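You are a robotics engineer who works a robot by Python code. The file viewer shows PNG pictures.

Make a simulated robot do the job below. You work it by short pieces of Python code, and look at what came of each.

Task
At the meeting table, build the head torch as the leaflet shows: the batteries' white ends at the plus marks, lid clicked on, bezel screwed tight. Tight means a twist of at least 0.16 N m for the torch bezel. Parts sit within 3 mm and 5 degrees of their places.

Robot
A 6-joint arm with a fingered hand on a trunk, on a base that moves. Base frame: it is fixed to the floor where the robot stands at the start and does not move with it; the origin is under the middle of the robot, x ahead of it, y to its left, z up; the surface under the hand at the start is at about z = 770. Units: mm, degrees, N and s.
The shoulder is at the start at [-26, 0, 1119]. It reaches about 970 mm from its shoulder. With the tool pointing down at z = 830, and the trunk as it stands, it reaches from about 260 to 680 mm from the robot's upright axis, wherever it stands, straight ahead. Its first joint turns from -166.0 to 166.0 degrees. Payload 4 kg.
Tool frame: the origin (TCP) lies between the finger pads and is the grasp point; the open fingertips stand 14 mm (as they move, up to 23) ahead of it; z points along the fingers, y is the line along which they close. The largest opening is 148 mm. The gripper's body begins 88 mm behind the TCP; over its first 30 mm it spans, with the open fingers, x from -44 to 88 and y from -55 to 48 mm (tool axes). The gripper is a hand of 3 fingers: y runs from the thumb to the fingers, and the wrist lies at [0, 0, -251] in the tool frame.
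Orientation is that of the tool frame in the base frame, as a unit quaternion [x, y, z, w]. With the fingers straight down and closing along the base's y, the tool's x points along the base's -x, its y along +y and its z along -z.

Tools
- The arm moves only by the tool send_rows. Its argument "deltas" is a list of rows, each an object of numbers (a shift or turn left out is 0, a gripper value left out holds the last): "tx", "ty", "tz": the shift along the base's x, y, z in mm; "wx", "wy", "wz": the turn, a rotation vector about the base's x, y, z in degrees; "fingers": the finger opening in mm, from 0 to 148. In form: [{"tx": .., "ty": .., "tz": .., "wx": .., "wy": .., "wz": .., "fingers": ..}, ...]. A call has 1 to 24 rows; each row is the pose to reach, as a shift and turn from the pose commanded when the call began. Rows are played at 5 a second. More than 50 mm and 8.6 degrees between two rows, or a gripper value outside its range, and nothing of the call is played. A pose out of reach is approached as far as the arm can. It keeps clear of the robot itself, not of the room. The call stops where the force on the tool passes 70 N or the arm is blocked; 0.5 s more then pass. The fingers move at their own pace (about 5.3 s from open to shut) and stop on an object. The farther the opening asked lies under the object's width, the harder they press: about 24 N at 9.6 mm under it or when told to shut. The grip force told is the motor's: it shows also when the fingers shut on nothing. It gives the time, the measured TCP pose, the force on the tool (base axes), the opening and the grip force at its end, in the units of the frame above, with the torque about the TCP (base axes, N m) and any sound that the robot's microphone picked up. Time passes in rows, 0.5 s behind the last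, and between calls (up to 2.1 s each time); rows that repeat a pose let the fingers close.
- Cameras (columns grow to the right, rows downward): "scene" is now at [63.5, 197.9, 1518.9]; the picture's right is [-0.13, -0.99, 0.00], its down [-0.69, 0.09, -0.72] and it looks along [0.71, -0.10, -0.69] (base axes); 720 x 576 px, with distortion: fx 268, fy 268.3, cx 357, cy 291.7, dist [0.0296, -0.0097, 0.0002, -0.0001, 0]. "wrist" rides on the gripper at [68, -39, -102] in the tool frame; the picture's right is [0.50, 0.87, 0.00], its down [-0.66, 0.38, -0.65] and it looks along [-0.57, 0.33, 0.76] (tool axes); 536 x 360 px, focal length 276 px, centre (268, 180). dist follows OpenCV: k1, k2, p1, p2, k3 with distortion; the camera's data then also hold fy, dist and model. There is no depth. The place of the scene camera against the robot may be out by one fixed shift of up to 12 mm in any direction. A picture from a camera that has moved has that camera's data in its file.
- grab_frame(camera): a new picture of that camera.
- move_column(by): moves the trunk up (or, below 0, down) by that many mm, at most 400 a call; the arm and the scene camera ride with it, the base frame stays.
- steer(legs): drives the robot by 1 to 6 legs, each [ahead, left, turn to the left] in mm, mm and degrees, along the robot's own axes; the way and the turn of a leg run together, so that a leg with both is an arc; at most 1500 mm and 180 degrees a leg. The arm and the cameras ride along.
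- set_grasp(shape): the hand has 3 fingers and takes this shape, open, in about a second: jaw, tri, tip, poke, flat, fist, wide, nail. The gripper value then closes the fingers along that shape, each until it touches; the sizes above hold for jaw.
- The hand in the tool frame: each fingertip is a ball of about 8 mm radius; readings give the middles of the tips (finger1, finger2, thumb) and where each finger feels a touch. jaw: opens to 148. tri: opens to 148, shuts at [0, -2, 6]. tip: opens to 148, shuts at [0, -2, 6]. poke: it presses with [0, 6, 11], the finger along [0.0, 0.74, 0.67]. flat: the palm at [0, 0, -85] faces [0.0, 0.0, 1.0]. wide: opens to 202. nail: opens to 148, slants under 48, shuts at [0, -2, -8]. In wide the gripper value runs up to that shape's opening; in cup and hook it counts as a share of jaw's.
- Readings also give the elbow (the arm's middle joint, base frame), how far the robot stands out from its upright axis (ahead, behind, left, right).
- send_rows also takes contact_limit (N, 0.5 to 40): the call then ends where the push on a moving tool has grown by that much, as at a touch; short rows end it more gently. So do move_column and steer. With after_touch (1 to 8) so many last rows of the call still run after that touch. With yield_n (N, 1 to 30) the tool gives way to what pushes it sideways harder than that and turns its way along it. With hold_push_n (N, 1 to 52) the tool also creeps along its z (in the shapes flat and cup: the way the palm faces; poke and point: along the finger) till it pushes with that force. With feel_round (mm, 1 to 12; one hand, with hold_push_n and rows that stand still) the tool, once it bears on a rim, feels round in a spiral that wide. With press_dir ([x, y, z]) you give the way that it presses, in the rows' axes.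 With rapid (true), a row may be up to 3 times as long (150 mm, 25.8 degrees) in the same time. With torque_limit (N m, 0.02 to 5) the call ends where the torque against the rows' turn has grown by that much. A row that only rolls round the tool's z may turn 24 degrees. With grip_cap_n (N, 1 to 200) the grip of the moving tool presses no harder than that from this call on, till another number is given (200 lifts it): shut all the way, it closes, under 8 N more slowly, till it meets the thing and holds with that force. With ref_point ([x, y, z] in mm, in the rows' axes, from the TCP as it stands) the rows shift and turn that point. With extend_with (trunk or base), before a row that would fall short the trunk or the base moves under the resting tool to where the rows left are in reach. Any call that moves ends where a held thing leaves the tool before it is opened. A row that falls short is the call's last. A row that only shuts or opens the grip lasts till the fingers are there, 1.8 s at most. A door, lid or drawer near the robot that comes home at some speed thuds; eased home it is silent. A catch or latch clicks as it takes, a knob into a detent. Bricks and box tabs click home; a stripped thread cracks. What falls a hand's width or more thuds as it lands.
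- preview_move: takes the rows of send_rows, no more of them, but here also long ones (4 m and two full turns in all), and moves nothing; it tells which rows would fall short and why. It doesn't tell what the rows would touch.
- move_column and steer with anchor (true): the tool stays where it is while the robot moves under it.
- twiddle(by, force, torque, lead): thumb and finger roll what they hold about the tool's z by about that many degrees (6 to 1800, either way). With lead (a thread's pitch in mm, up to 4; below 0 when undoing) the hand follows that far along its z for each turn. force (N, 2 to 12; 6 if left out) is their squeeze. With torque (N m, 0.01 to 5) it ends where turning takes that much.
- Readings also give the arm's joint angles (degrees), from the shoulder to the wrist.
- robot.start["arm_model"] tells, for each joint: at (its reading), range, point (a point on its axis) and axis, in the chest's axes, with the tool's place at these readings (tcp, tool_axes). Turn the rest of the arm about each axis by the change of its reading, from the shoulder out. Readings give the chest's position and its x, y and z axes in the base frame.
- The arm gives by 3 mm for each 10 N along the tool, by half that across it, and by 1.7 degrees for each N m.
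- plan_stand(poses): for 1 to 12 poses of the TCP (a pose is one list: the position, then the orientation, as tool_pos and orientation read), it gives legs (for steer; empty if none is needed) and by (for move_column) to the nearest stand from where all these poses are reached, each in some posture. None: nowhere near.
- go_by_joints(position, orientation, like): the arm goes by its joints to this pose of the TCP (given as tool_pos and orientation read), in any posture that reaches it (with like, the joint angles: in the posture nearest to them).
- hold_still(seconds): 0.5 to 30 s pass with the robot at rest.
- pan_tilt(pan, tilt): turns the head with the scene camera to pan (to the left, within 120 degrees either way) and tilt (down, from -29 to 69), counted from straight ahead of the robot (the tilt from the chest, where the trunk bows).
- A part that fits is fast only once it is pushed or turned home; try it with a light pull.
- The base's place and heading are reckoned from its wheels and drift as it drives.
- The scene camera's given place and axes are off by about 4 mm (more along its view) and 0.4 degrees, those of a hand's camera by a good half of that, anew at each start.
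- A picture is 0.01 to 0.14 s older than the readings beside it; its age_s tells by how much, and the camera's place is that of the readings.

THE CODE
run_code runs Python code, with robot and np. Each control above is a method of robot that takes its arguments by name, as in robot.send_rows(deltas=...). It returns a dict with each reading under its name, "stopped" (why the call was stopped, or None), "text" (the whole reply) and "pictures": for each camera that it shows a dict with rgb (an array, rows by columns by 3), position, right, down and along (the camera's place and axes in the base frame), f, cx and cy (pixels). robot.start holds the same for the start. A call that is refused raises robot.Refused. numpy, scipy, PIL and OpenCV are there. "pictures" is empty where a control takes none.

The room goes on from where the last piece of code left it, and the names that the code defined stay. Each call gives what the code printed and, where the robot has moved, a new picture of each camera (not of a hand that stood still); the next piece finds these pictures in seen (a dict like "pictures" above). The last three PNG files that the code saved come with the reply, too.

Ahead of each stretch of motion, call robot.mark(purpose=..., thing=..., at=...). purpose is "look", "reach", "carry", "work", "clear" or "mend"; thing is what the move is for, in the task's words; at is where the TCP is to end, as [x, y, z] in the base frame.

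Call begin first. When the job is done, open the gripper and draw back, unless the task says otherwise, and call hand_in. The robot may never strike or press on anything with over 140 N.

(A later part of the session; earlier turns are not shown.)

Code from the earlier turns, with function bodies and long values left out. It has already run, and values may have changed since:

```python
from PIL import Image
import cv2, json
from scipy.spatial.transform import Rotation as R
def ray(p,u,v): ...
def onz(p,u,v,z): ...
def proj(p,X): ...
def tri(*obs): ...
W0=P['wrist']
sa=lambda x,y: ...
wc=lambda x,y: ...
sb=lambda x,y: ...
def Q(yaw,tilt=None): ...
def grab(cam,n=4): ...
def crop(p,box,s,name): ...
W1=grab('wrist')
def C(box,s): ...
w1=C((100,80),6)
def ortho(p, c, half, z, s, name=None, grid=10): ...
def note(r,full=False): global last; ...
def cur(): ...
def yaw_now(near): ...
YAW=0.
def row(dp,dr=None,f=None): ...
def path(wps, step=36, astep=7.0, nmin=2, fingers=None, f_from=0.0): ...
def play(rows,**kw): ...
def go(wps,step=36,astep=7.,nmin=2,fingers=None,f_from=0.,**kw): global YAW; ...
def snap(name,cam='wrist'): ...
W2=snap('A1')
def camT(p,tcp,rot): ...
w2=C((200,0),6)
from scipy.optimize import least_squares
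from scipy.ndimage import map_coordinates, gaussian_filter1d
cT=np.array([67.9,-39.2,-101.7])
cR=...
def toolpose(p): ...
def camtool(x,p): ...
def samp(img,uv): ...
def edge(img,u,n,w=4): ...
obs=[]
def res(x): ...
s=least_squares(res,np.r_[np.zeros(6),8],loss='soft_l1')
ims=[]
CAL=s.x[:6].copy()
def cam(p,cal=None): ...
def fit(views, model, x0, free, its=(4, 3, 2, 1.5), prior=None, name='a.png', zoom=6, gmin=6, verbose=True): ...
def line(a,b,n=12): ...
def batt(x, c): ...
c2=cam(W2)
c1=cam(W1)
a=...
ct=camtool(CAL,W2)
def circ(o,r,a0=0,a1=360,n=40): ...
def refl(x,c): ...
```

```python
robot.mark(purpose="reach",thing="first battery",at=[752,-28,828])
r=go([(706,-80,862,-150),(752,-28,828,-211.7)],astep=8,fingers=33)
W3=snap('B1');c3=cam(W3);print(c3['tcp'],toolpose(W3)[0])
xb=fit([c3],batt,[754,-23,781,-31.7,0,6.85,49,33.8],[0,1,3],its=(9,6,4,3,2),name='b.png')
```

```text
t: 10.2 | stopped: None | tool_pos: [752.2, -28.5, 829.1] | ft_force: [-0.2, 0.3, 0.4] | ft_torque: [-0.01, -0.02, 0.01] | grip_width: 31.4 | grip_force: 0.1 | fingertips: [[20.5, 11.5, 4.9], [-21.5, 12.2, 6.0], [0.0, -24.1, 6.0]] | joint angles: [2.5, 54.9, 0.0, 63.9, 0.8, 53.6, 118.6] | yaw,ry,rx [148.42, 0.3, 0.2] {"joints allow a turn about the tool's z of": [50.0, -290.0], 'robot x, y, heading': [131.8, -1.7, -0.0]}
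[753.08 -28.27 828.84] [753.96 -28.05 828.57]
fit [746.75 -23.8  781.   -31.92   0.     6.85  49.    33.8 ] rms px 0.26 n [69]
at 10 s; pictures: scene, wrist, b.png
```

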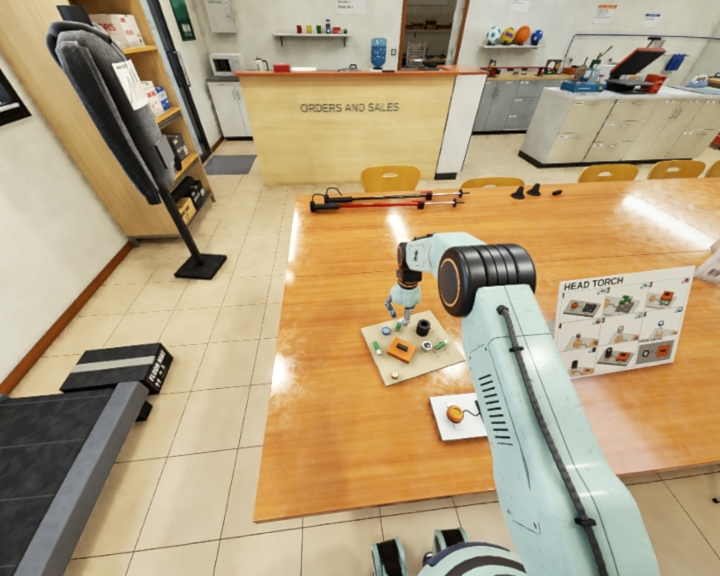

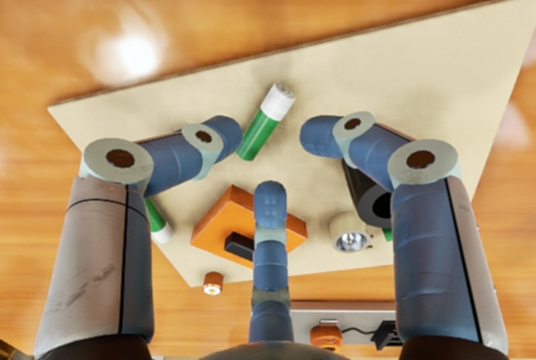

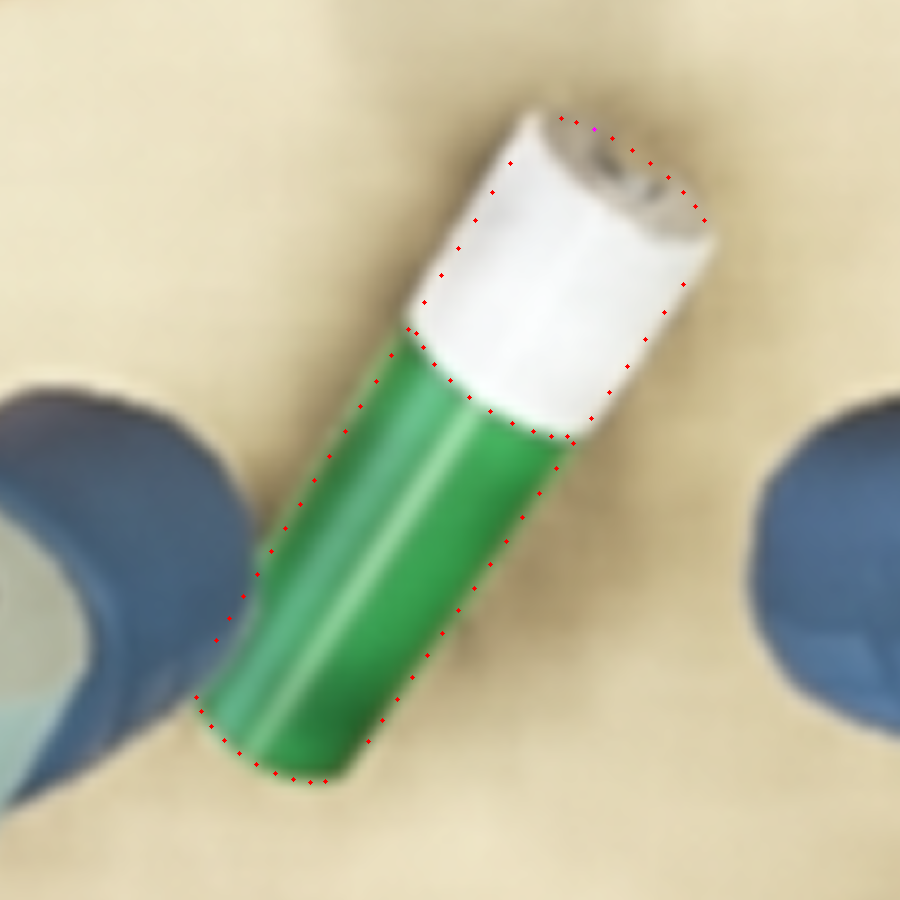

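```python
def rel(dp,n=2,dyaw=0,fingers=None,hold=0,**kw):
    global YAW
    dp=np.array(dp,float)
    rows=[row(dp*(i+1)/n,R.from_euler('z',dyaw*(i+1)/n,degrees=True),fingers) for i in range(n)]
    YAW+=dyaw
    return play(rows+[rows[-1]]*hold,**kw)
robot.mark(purpose="reach",thing="first battery",at=[747,-29,791])
d=np.array([747.3,-28.6,0])-c3['tcp']*[1,1,0]; z0=c3['tcp'][2]
rows=[row([d[0]*.7,d[1]*.7,818-z0]),row([d[0],d[1],807-z0]),row([d[0],d[1],799-z0])]+[row([d[0],d[1],z-z0]) for z in np.arange(797,783,-1.2)]
r=note(robot.send_rows(deltas=rows,contact_limit=2.5),True)
W4=snap('B2');c4=cam(W4);print(c4['tcp'],toolpose(W4)[0])
crop(W4,(180,70,380,230),5,'a.png')
```

```text
t: 13.2
tool_pos: [746.9, -30.3, 793.4]
orientation: [0.962, -0.272, -0.003, -0.001]
ft_force: [0.1, -0.1, 1.0]
ft_torque: [-0.02, 0.03, 0.01]
grip_width: 32.4
grip_force: 0.1
shape: tip
fingertips: [[20.5, 11.5, 4.9], [-21.5, 12.2, 6.0], [0.1, -24.9, 5.8]]
touch: [[21.2, 10.7, 15.1], -, -]
joint angles: [2.6, 57.6, 0.0, 64.8, 0.8, 50.0, 118.6]
elbow: [459.8, -14.9, 1239.1]
joints allow a turn about the tool's z of: [50.0, -290.0]
trunk travel left (down, up): [-269.0, 48.0]
robot x, y, heading: [131.9, -1.7, -0.0]
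stands out: [726.0, 282.0, 345.0, 260.0]
chest position: [75.6, -0.8, 1123.2]
chest axes: [[0.9904, -0.0012, -0.138], [0.0012, 1.0, 0.0], [0.138, -0.0002, 0.9904]]
head pan, tilt: [-7.6, 44.0]
stopped in row 9: the force on the tool changed by as much as was asked; the commanded pose now lies on the row's line, as far along as the tool got
[746.83 -29.   793.13] [746.76 -27.7  792.86]
at 13 s; pictures: scene, wrist, a.png
```

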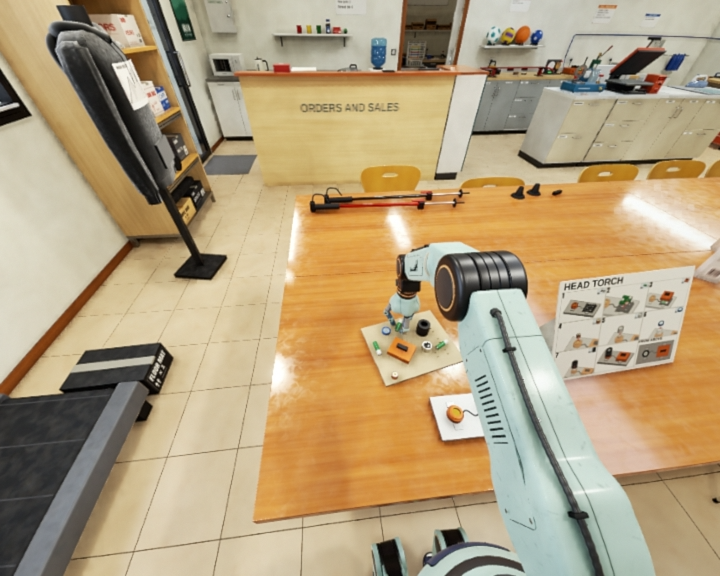

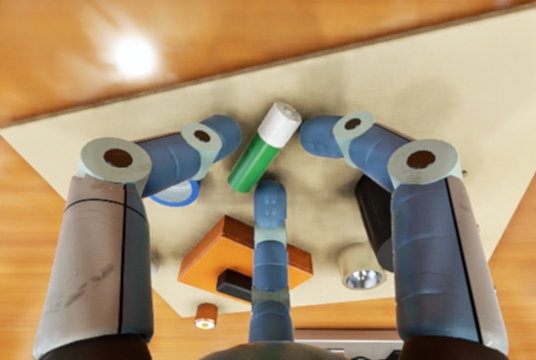

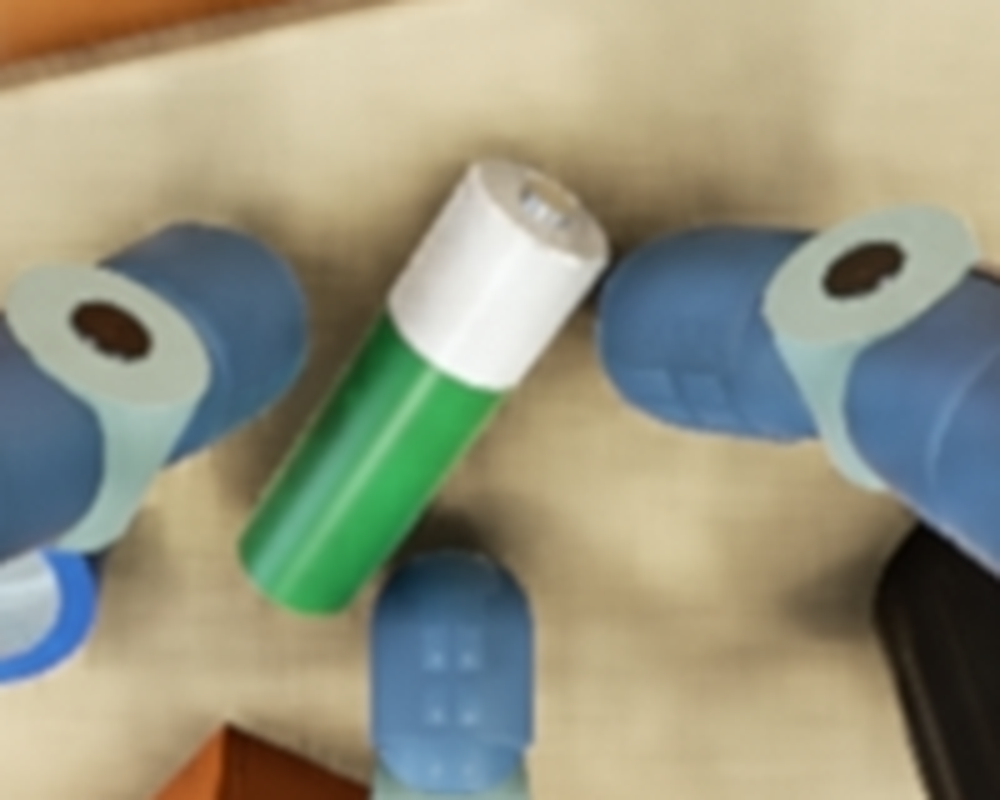

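```python
xb=fit([c4],batt,[749.5,-24.6,785.5,-31.7,0,6.85,49,33.8],[0,1,3,5,6,7],its=(6,4,3,2),name='b.png')
print(c4['rot'].inv().apply(xb[:3]-c4['tcp']))
r=rel([0,0,.3],n=1,fingers=8,hold=1,grip_cap_n=10)
robot.mark(purpose="carry",thing="first battery",at=[453,-200,835])
r=rel([0,0,32],n=3)
W5=snap('B3');ct=camtool(CAL,W5)
xh=fit([ct],batt,[0,-5,7,0,0,*xb[5:8]],[0,1,2,3],its=(6,4,3,2),name='a.png')
```

```text
fit [749.24 -25.1  785.5  -31.03   0.     6.83  47.57  32.74] rms px 0.23 n [70]
[ 0.07 -4.58  7.63]
t: 14.4 | stopped: None | tool_pos: [746.9, -30.3, 793.6] | ft_force: [-0.4, -0.6, 0.4] | ft_torque: [-0.01, -0.02, -0.01] | grip_width: 18.5 | grip_force: 10.0 | fingertips: [[7.1, 7.1, 2.3], [-6.7, 6.5, 1.3], [0.0, -18.0, 5.1]] | joint angles: [2.6, 57.6, 0.0, 64.8, 0.8, 50.0, 118.5] | yaw,ry,rx [148.42, 0.3, 0.2] {'touch': [[5.5, 2.6, 5.3], [-4.6, 2.9, 5.8], [-0.5, -12.4, 6.4]], "joints allow a turn about the tool's z of": [50.0, -290.0], 'robot x, y, heading': [131.9, -1.7, -0.0]}
t: 15.4 | stopped: None | tool_pos: [746.8, -28.7, 827.3] | ft_force: [0.2, 0.6, 0.0] | ft_torque: [-0.02, -0.02, 0.03] | grip_width: 18.3 | grip_force: 9.9 | fingertips: [[7.1, 7.1, 2.3], [-5.4, 8.1, 3.1], [0.2, -16.0, 4.6]] | joint angles: [2.6, 54.2, 0.0, 66.1, 0.8, 52.1, 118.6] | yaw,ry,rx [148.42, 0.3, 0.2] {'touch': [[4.6, 2.7, 8.4], [-5.0, 3.8, 7.9], [0.2, -11.0, 6.8]], "joints allow a turn about the tool's z of": [50.0, -290.0], 'robot x, y, heading': [131.9, -1.7, -0.0]}
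fit [-0.43 -3.97  9.58 -0.29  0.    6.83 47.57 32.74] rms px 0.44 n [61]
at 15 s; pictures: scene, wrist, b.png, a.png
```

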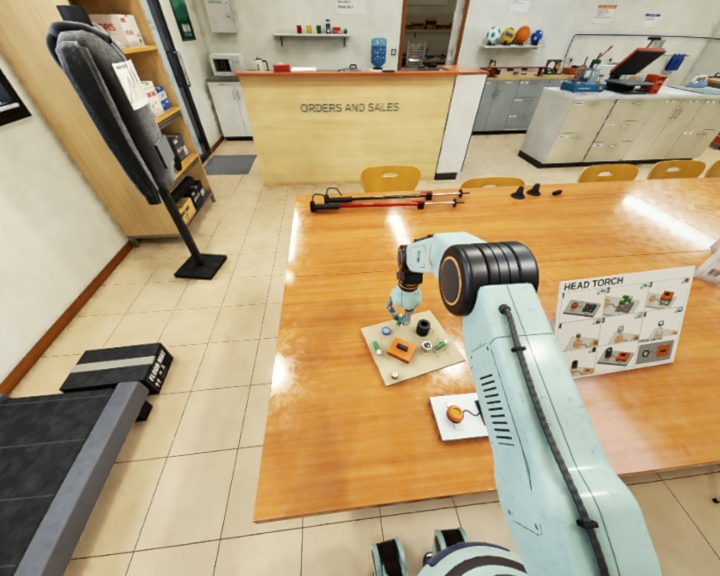

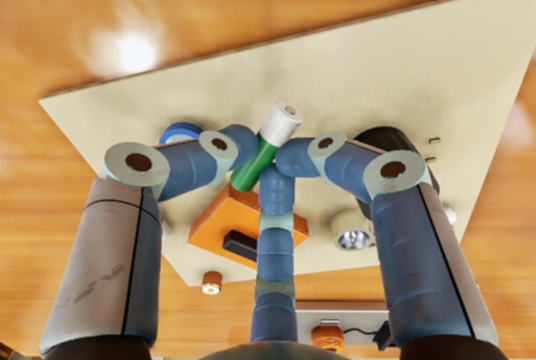

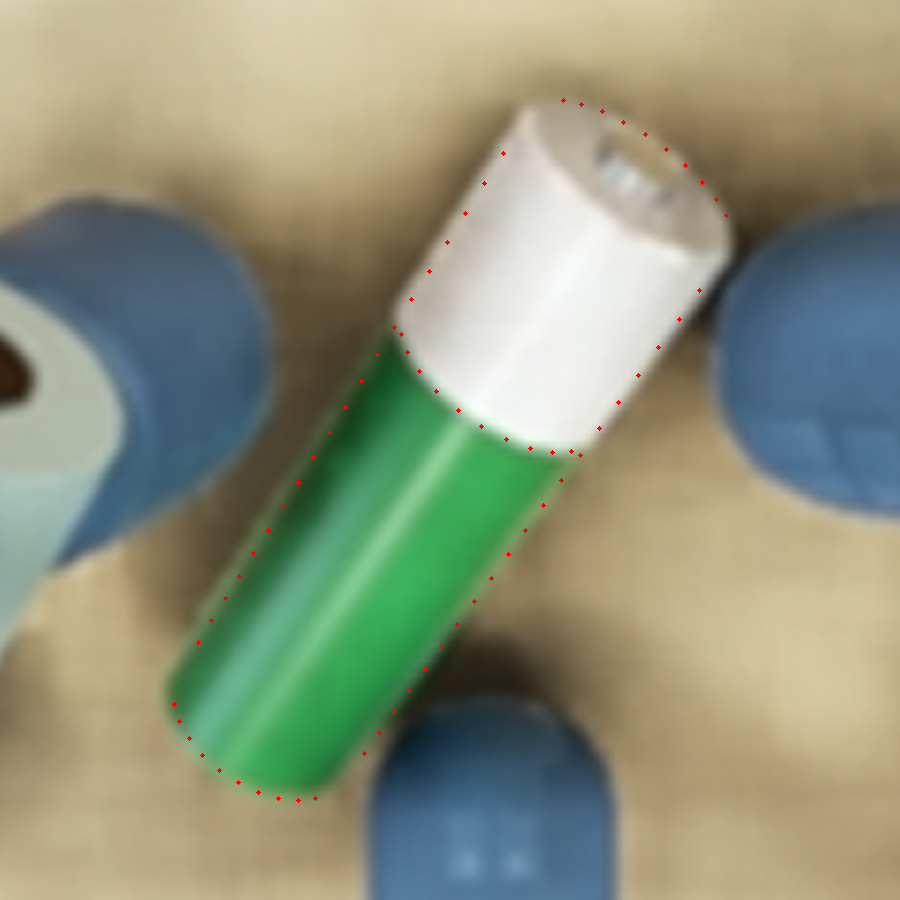

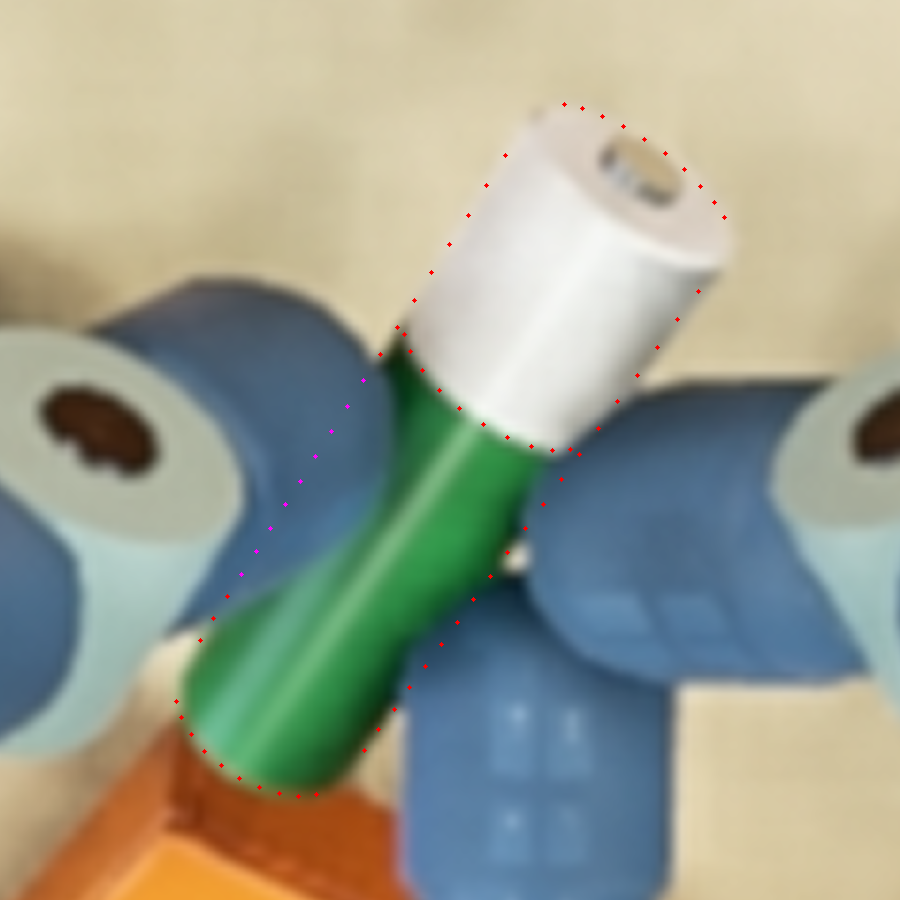

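```python
robot.mark(purpose="carry",thing="first battery",at=[453,-201,846])
r=go([(690,-45,862,-223),(520,-170,868,-262),(453,-201,846,-271.8)])
W6=snap('H1');c6=cam(W6);print(c6['tcp'],toolpose(W6)[0])
crop(W6,(150,30,400,230),5,'a.png')
ortho(c6,(440,-200),55,790,9,'b.png',10);
```

```text
t: 18.1 | stopped: None | tool_pos: [454.3, -201.4, 845.1] | ft_force: [1.2, 0.0, -0.6] | ft_torque: [-0.03, 0.02, -0.01] | grip_width: 18.1 | grip_force: 9.7 | fingertips: [[7.2, 7.5, 2.2], [-5.4, 8.1, 3.1], [0.2, -16.0, 4.6]] | joint angles: [30.0, 27.7, 0.0, 124.5, 11.8, 21.1, 141.0] | yaw,ry,rx [88.22, -0.16, 0.16] {'touch': [[5.2, 3.7, 9.1], [-5.3, 3.7, 7.5], [-0.5, -10.6, 7.2]], "joints allow a turn about the tool's z of": [30.0, -310.0], 'robot x, y, heading': [131.9, -1.7, -0.0]}
[ 454.49 -201.25  845.21] [ 454.67 -201.11  845.31]
at 18 s; pictures: scene, wrist, a.png, b.png
```

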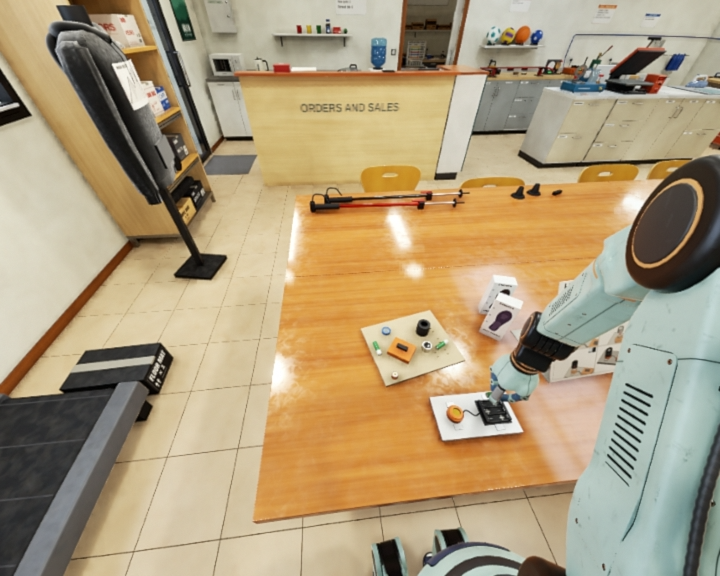

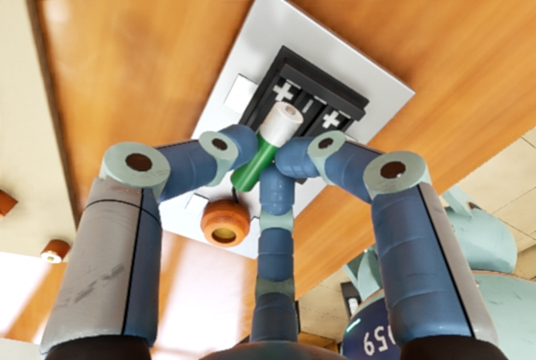

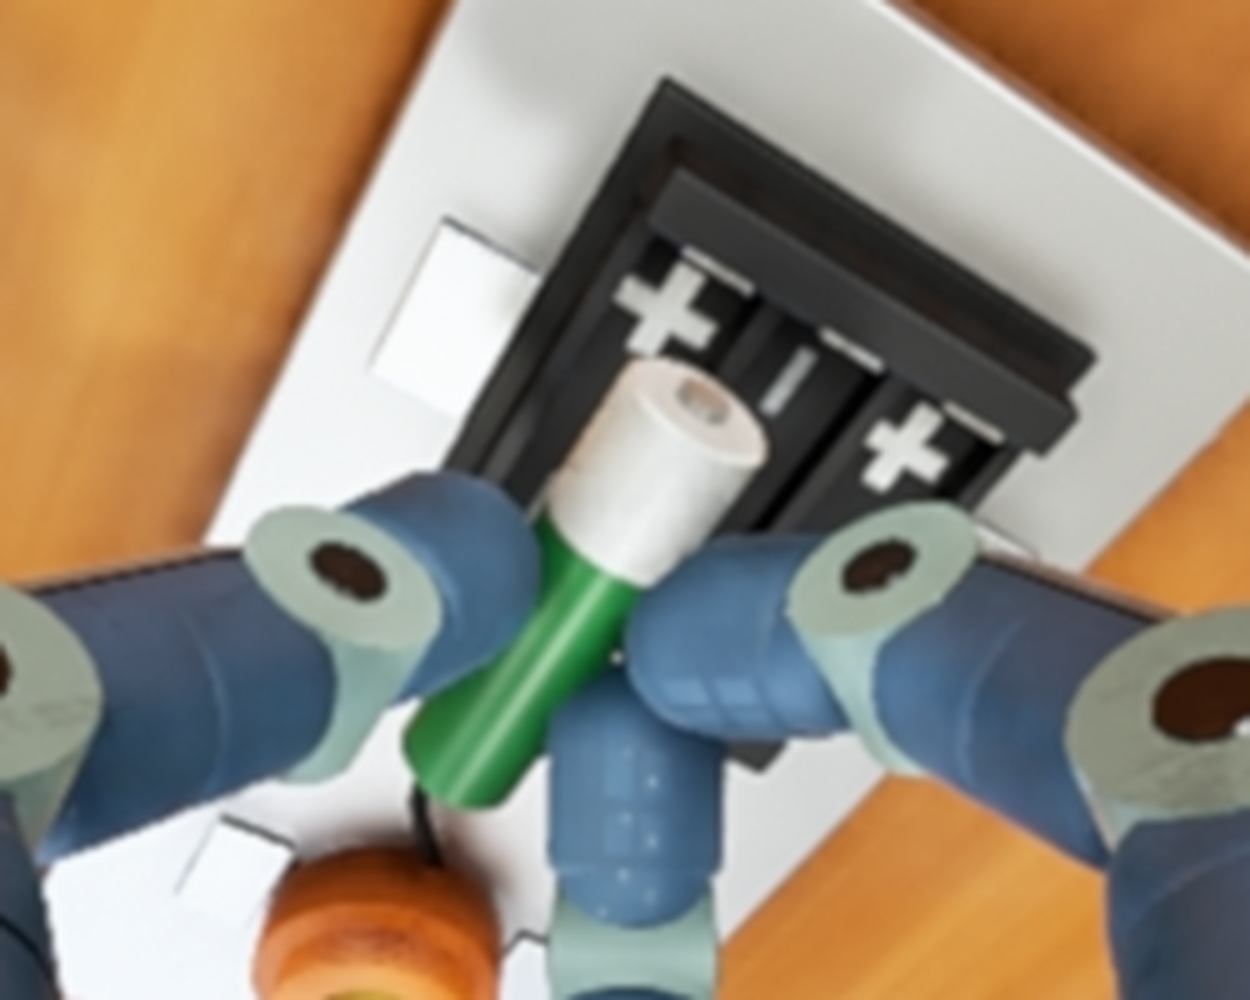

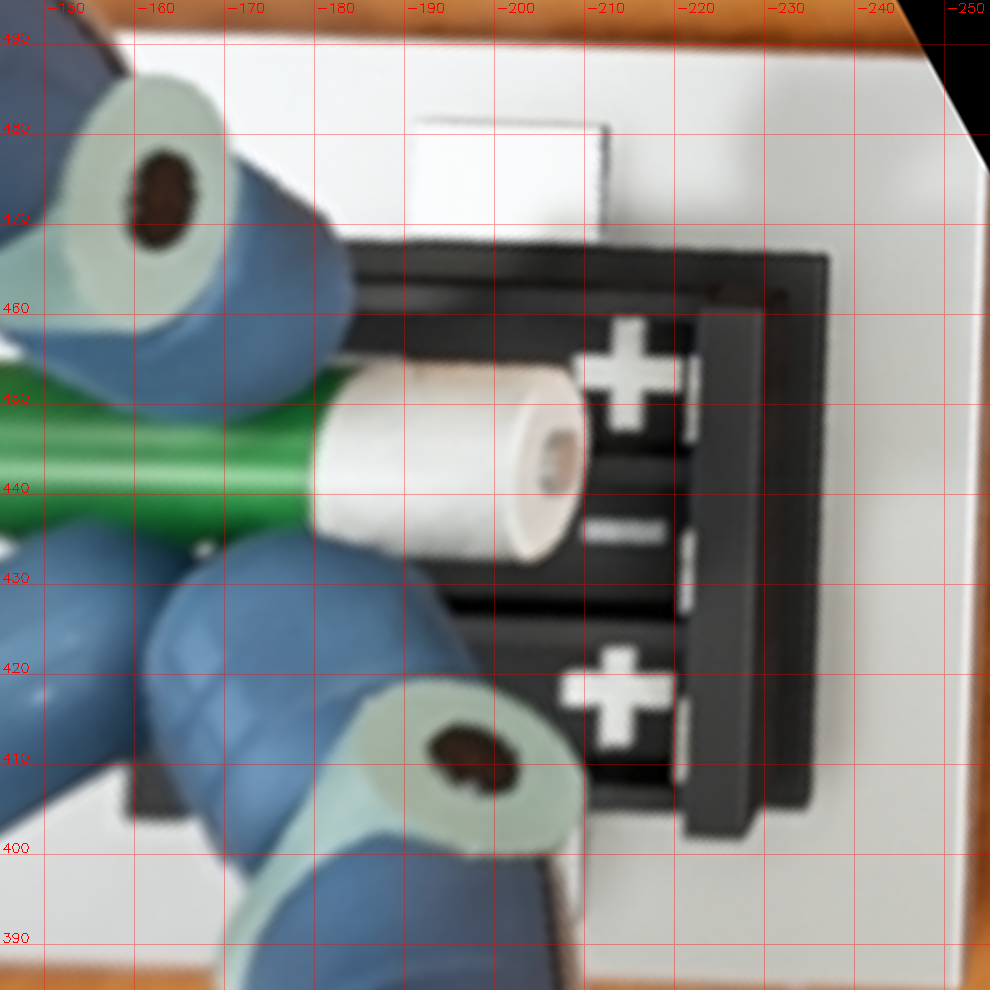

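```python
W0['tcp']=np.array(robot.start['tool_pos']);W0['rot']=R.from_quat(robot.start['orientation']);c0=cam(W0)
h0=C((55,0),10);h6=C((150,30),5)
for n,a,b in [('+F',(320,392),(666,312)),('-M',(346,244),(790,381)),('+N',(375,84),(905,448)),('wall out F',(85,405),(682,168)),('wall in F',(148,436),(643,222)),('contact F',(168,365),(718,270)),('contact M',(189,208),(852,350)),('wall2 outN',(815,280),(762,772))]:
    print(n,*tri((c0,*h0(*a)),(c6,*h6(*b))))
print('housing',tri((c0,*wc(594,345)),(c6,223.5,235)))
def gam(p,g=.55):
    q=dict(p); q['rgb']=(255*(p['rgb']/255.)**g).astype(np.uint8); return q
ortho(gam(c6),(436,-200),45,804,11,'a.png',5);
ortho(gam(c0),(436,-200),45,804,11,'b.png',5);
crop(gam(W6),(225,35,385,145),8,'c.png')
```

```text
+F [ 453.53 -214.89  790.4 ] [np.float64(0.08834113540884388), np.float64(0.08834113540877028)]
-M [ 435.89 -214.49  790.25] [np.float64(0.13515459757401663), np.float64(0.1351545975740111)]
+N [ 418.05 -213.88  790.12] [np.float64(0.027917975009455875), np.float64(0.02791797500943439)]
wall out F [ 462.45 -232.77  801.5 ] [np.float64(0.021446195977080935), np.float64(0.021446195977109915)]
wall in F [ 462.9  -226.3   801.15] [np.float64(0.36351529602078414), np.float64(0.3635152960207355)]
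contact F [ 453.57 -225.4   801.09] [np.float64(0.030594046727433506), np.float64(0.030594046727388118)]
contact M [ 435.69 -224.9   801.21] [np.float64(0.04376643091804473), np.float64(0.04376643091795843)]
wall2 outN [ 409.5  -166.11  799.74] [np.float64(0.09315019176113494), np.float64(0.09315019176127981)]
housing (array([439.13, -94.81, 807.36]), [np.float64(0.05795627921290066), np.float64(0.05795627921283437)])
at 18 s; pictures: a.png, b.png, c.png
```

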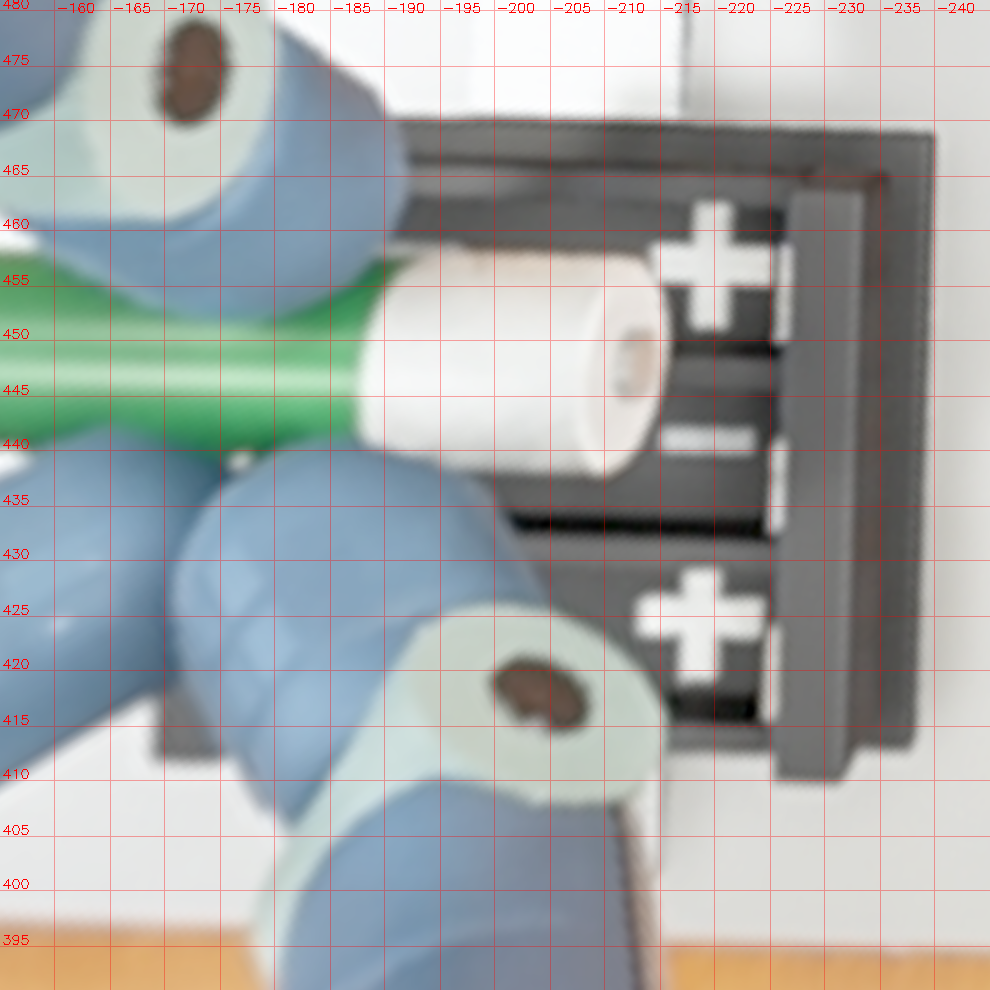

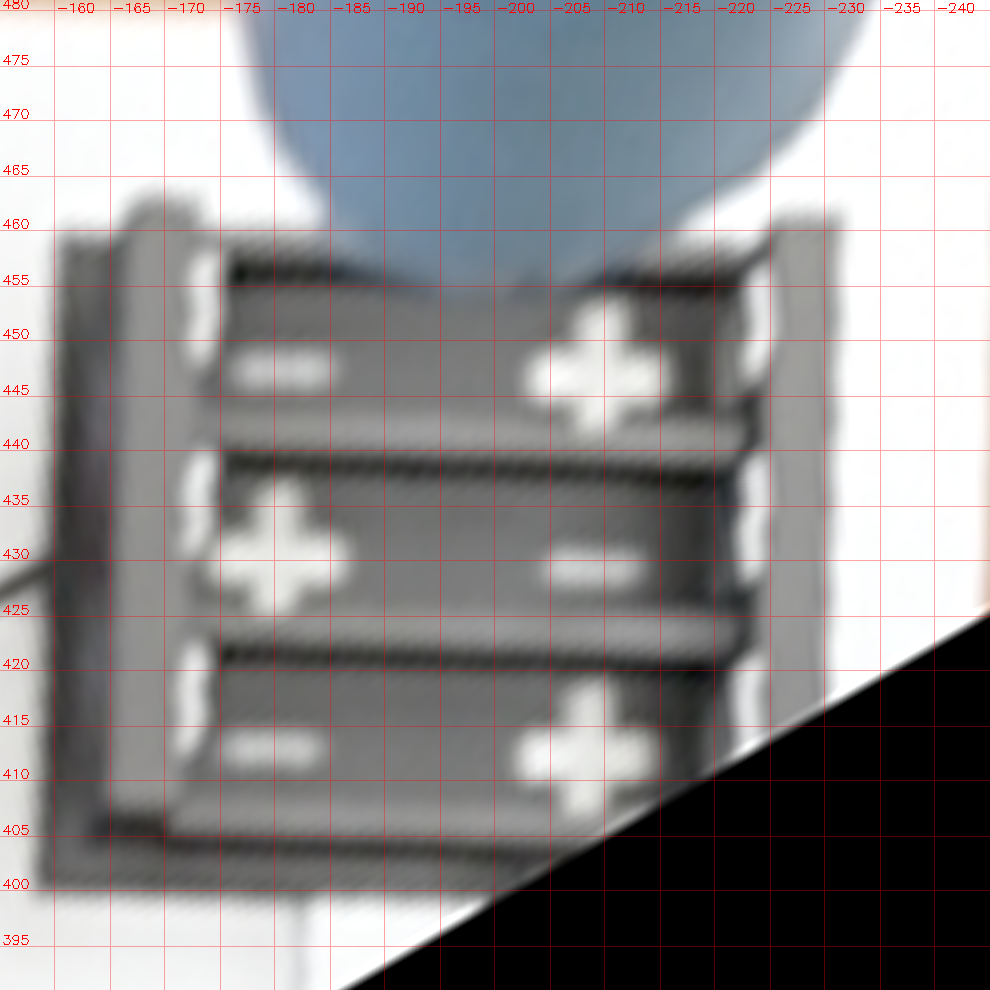

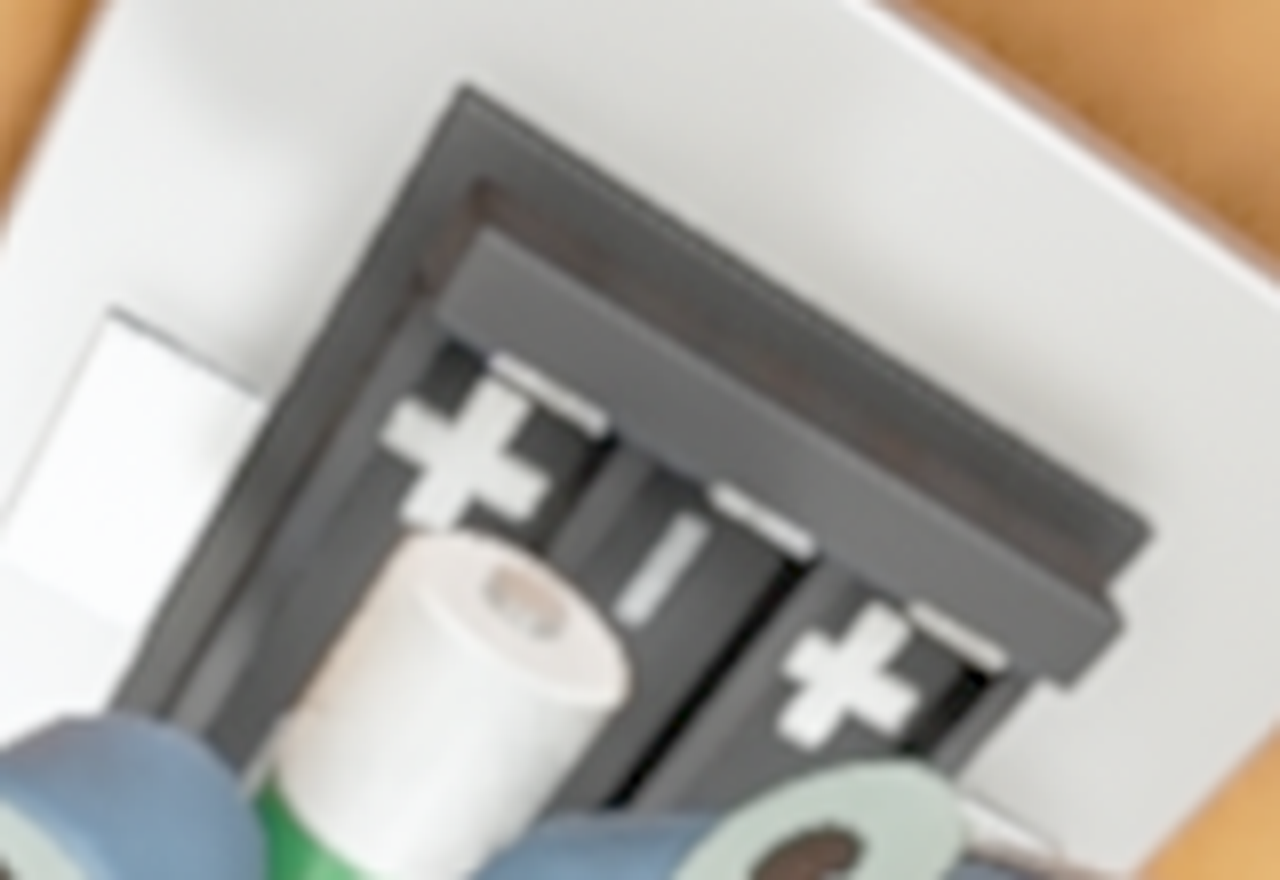

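```python
def descend(c,xy,zfast,zend,dz=1.5,limit=3,dyaw=0,**kw):
    global YAW
    d=np.r_[np.array(xy)-c['tcp'][:2],0]; z0=c['tcp'][2]; ro=lambda f:R.from_euler('z',dyaw*f,degrees=True)
    rows=[]
    if z0>zfast+2: rows=[row(d*.75+[0,0,(zfast-z0)*.4],ro(.75)),row(d+[0,0,(zfast-z0)*.8],ro(1)),row(d+[0,0,zfast-z0],ro(1))]
    rows+=[row(d+[0,0,z-z0],ro(1)) for z in np.arange(min(zfast,z0)-dz,zend-.01,-dz)]
    YAW+=dyaw
    return play(rows,contact_limit=limit,**kw)
robot.mark(purpose="carry",thing="first battery",at=[449.6,-199.6,805])
r=descend(c6,(449.55,-199.6),819,802)
W7=snap('H2');c7=cam(W7);print(c7['tcp'],toolpose(W7)[0])
crop(gam(W7,.7),(190,50,390,220),6,'a.png')
```

```text
t: 21.6 | stopped: stopped in row 13: the force on the tool changed by as much as was asked; the commanded pose now lies on the row's line, as far along as the tool got | tool_pos: [449.6, -199.0, 807.8] | ft_force: [0.7, 0.1, 1.0] | ft_torque: [0.02, 0.01, 0.0] | grip_width: 18.3 | grip_force: 9.9 | fingertips: [[7.2, 7.5, 2.2], [-5.4, 8.1, 3.1], [0.2, -16.0, 4.6]] | joint angles: [29.8, 33.1, 0.0, 124.8, 15.4, 15.7, 137.3] | yaw,ry,rx [88.22, -0.16, 0.16] {'touch': [[5.9, 4.8, 6.9], [-5.3, 3.6, 8.5], [-0.1, -10.9, 6.4]], "joints allow a turn about the tool's z of": [30.0, -310.0], 'robot x, y, heading': [131.9, -1.7, -0.0], 'stopped in row 13': "the force on the tool changed by as much as was asked; the commanded pose now lies on the row's line, as far along as the tool got"}
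[ 449.77 -199.25  807.15] [ 449.94 -199.51  806.5 ]
at 22 s; pictures: scene, wrist, a.png
```

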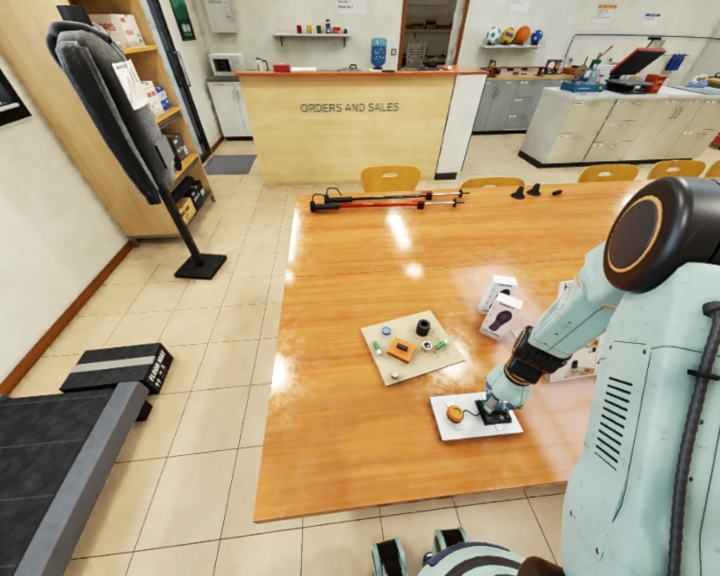

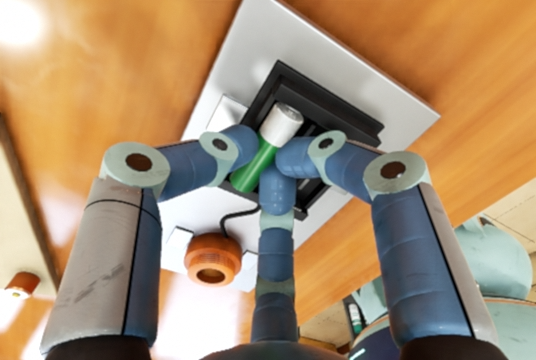

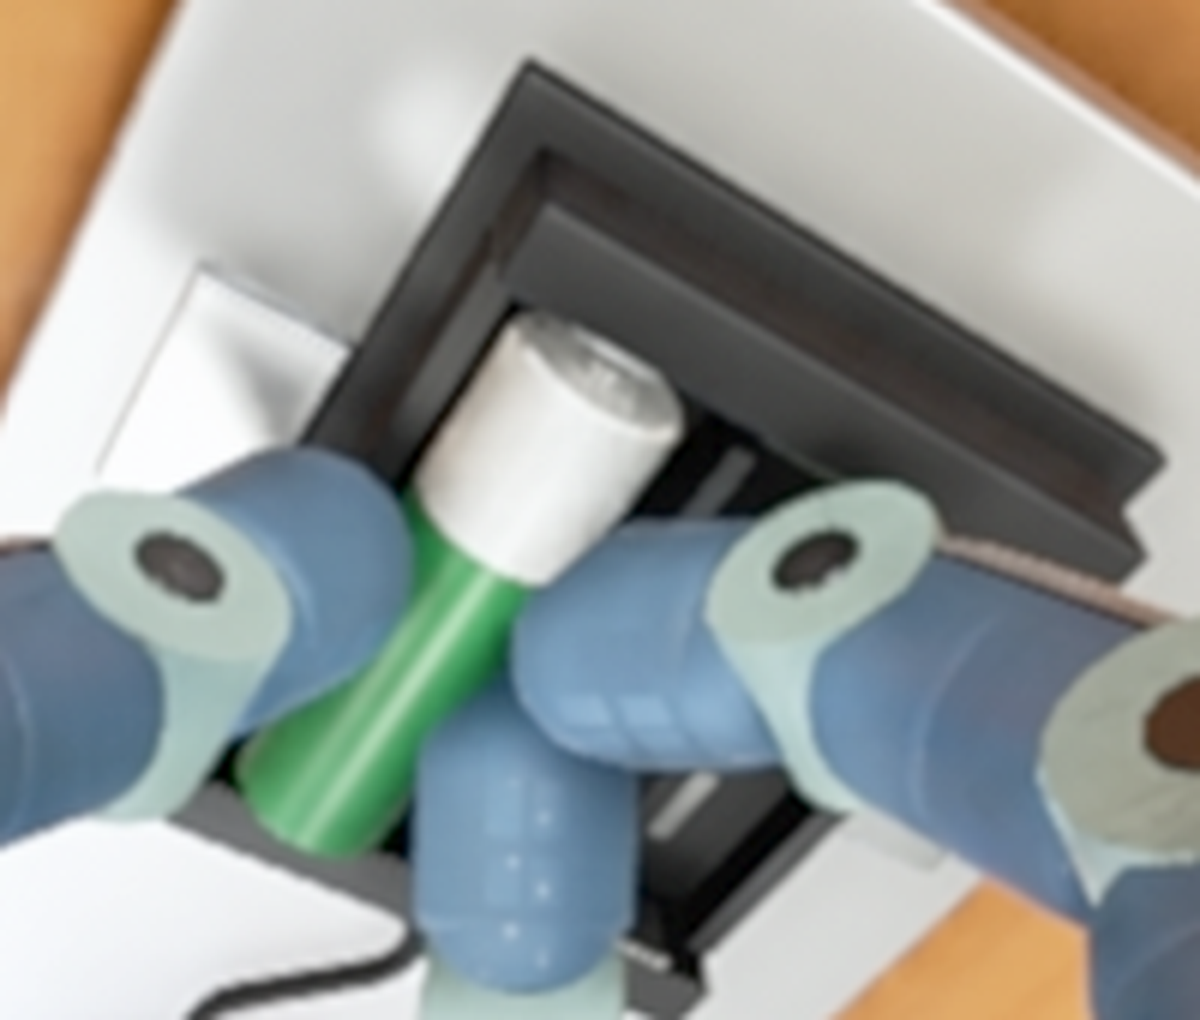

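```python
robot.mark(purpose="work",thing="first battery",at=[449.6,-199.6,805])
r=rel([0,0,-2.5],n=2,hold=1)
W8=snap('H3');c8=cam(W8);print(c8['tcp'],toolpose(W8)[0])
crop(gam(W8,.7),(190,50,390,220),6,'a.png')
```

```text
t: 22.2 | stopped: None | tool_pos: [449.7, -199.0, 807.3] | ft_force: [0.8, -0.3, 4.3] | ft_torque: [-0.01, -0.06, 0.03] | grip_width: 18.5 | grip_force: 10.5 | fingertips: [[7.2, 7.5, 2.2], [-5.4, 8.1, 3.1], [0.1, -15.3, 5.0]] | joint angles: [29.8, 33.2, 0.0, 124.8, 15.7, 15.5, 136.9] | yaw,ry,rx [88.22, -0.24, 0.08] {'touch': [[5.2, 3.7, 6.8], [-5.6, 4.1, 6.9], [0.0, -12.2, 8.6]], "joints allow a turn about the tool's z of": [30.0, -310.0], 'robot x, y, heading': [131.9, -1.7, -0.0]}
[ 449.86 -199.23  806.64] [ 450.02 -199.47  805.99]
at 22 s; pictures: scene, wrist, a.png
```

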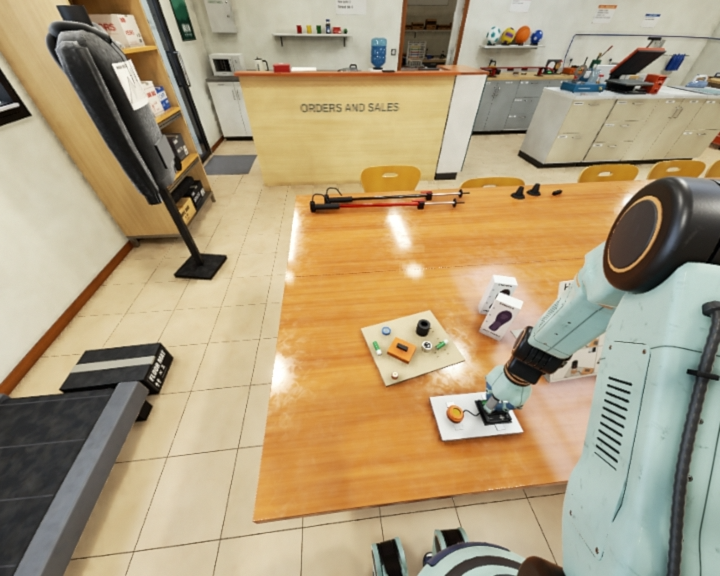

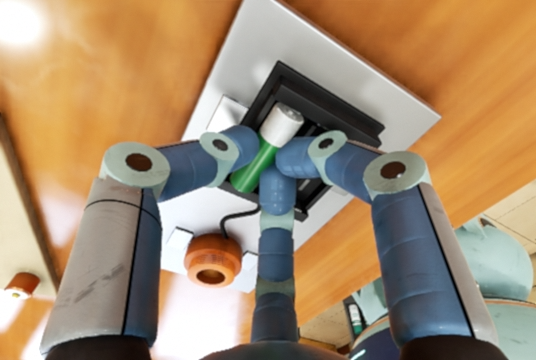

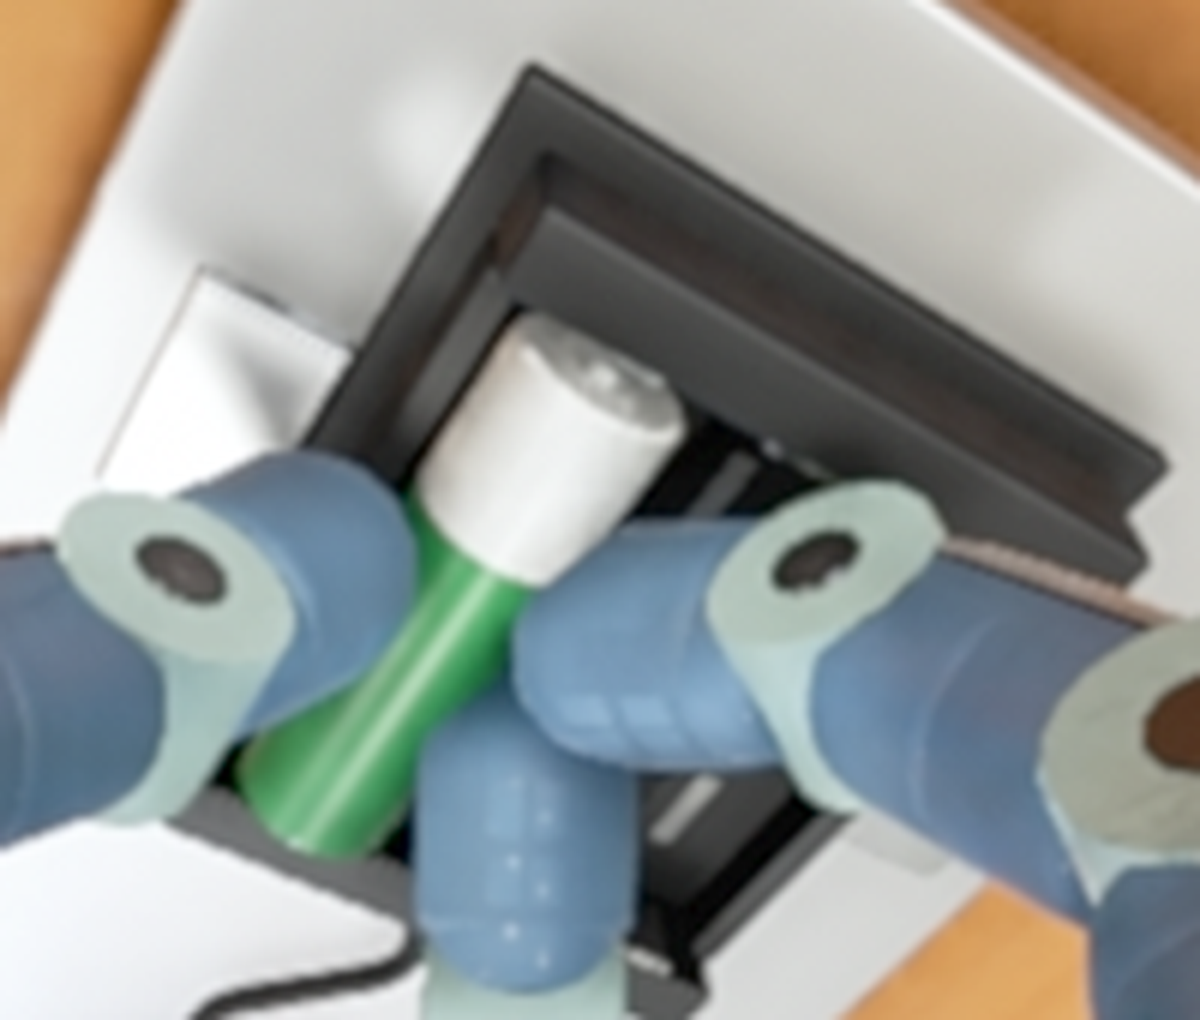

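```python
robot.mark(purpose="clear",thing="first battery",at=[449.6,-199.6,845])
r=play([row([0,0,2.5]),row([0,0,2.5],f=25),row([0,0,8]),row([0,0,24]),row([0,0,40])])
W9=snap('H4');c9=cam(W9);print(c9['tcp'],toolpose(W9)[0])
crop(gam(W9,.7),(190,30,390,200),6,'a.png')
x=fit([c9],batt,[454,-199.7,797.2,-91.7,0,6.83,47.6,32.7],[0,1,3],its=(5,3,2),name='b.png')
```

```text
t: 24.0 | stopped: None | tool_pos: [447.2, -199.9, 845.5] | ft_force: [0.3, 0.4, -0.7] | ft_torque: [-0.01, -0.02, 0.01] | grip_width: 24.6 | grip_force: 0.0 | fingertips: [[18.8, 11.5, 6.3], [-18.9, 9.9, 6.2], [-0.2, -21.4, 6.1]] | joint angles: [30.3, 27.3, 0.0, 125.7, 12.0, 20.4, 140.4] | yaw,ry,rx [88.22, -0.16, 0.16] {"joints allow a turn about the tool's z of": [30.0, -310.0], 'robot x, y, heading': [131.8, -1.7, -0.0]}
[ 446.88 -199.53  844.99] [ 446.57 -199.16  844.49]
fit [ 453.22 -199.42  797.2   -92.16    0.      6.83   47.6    32.7 ] rms px 0.3 n [62]
at 24 s; pictures: scene, wrist, a.png, b.png
```

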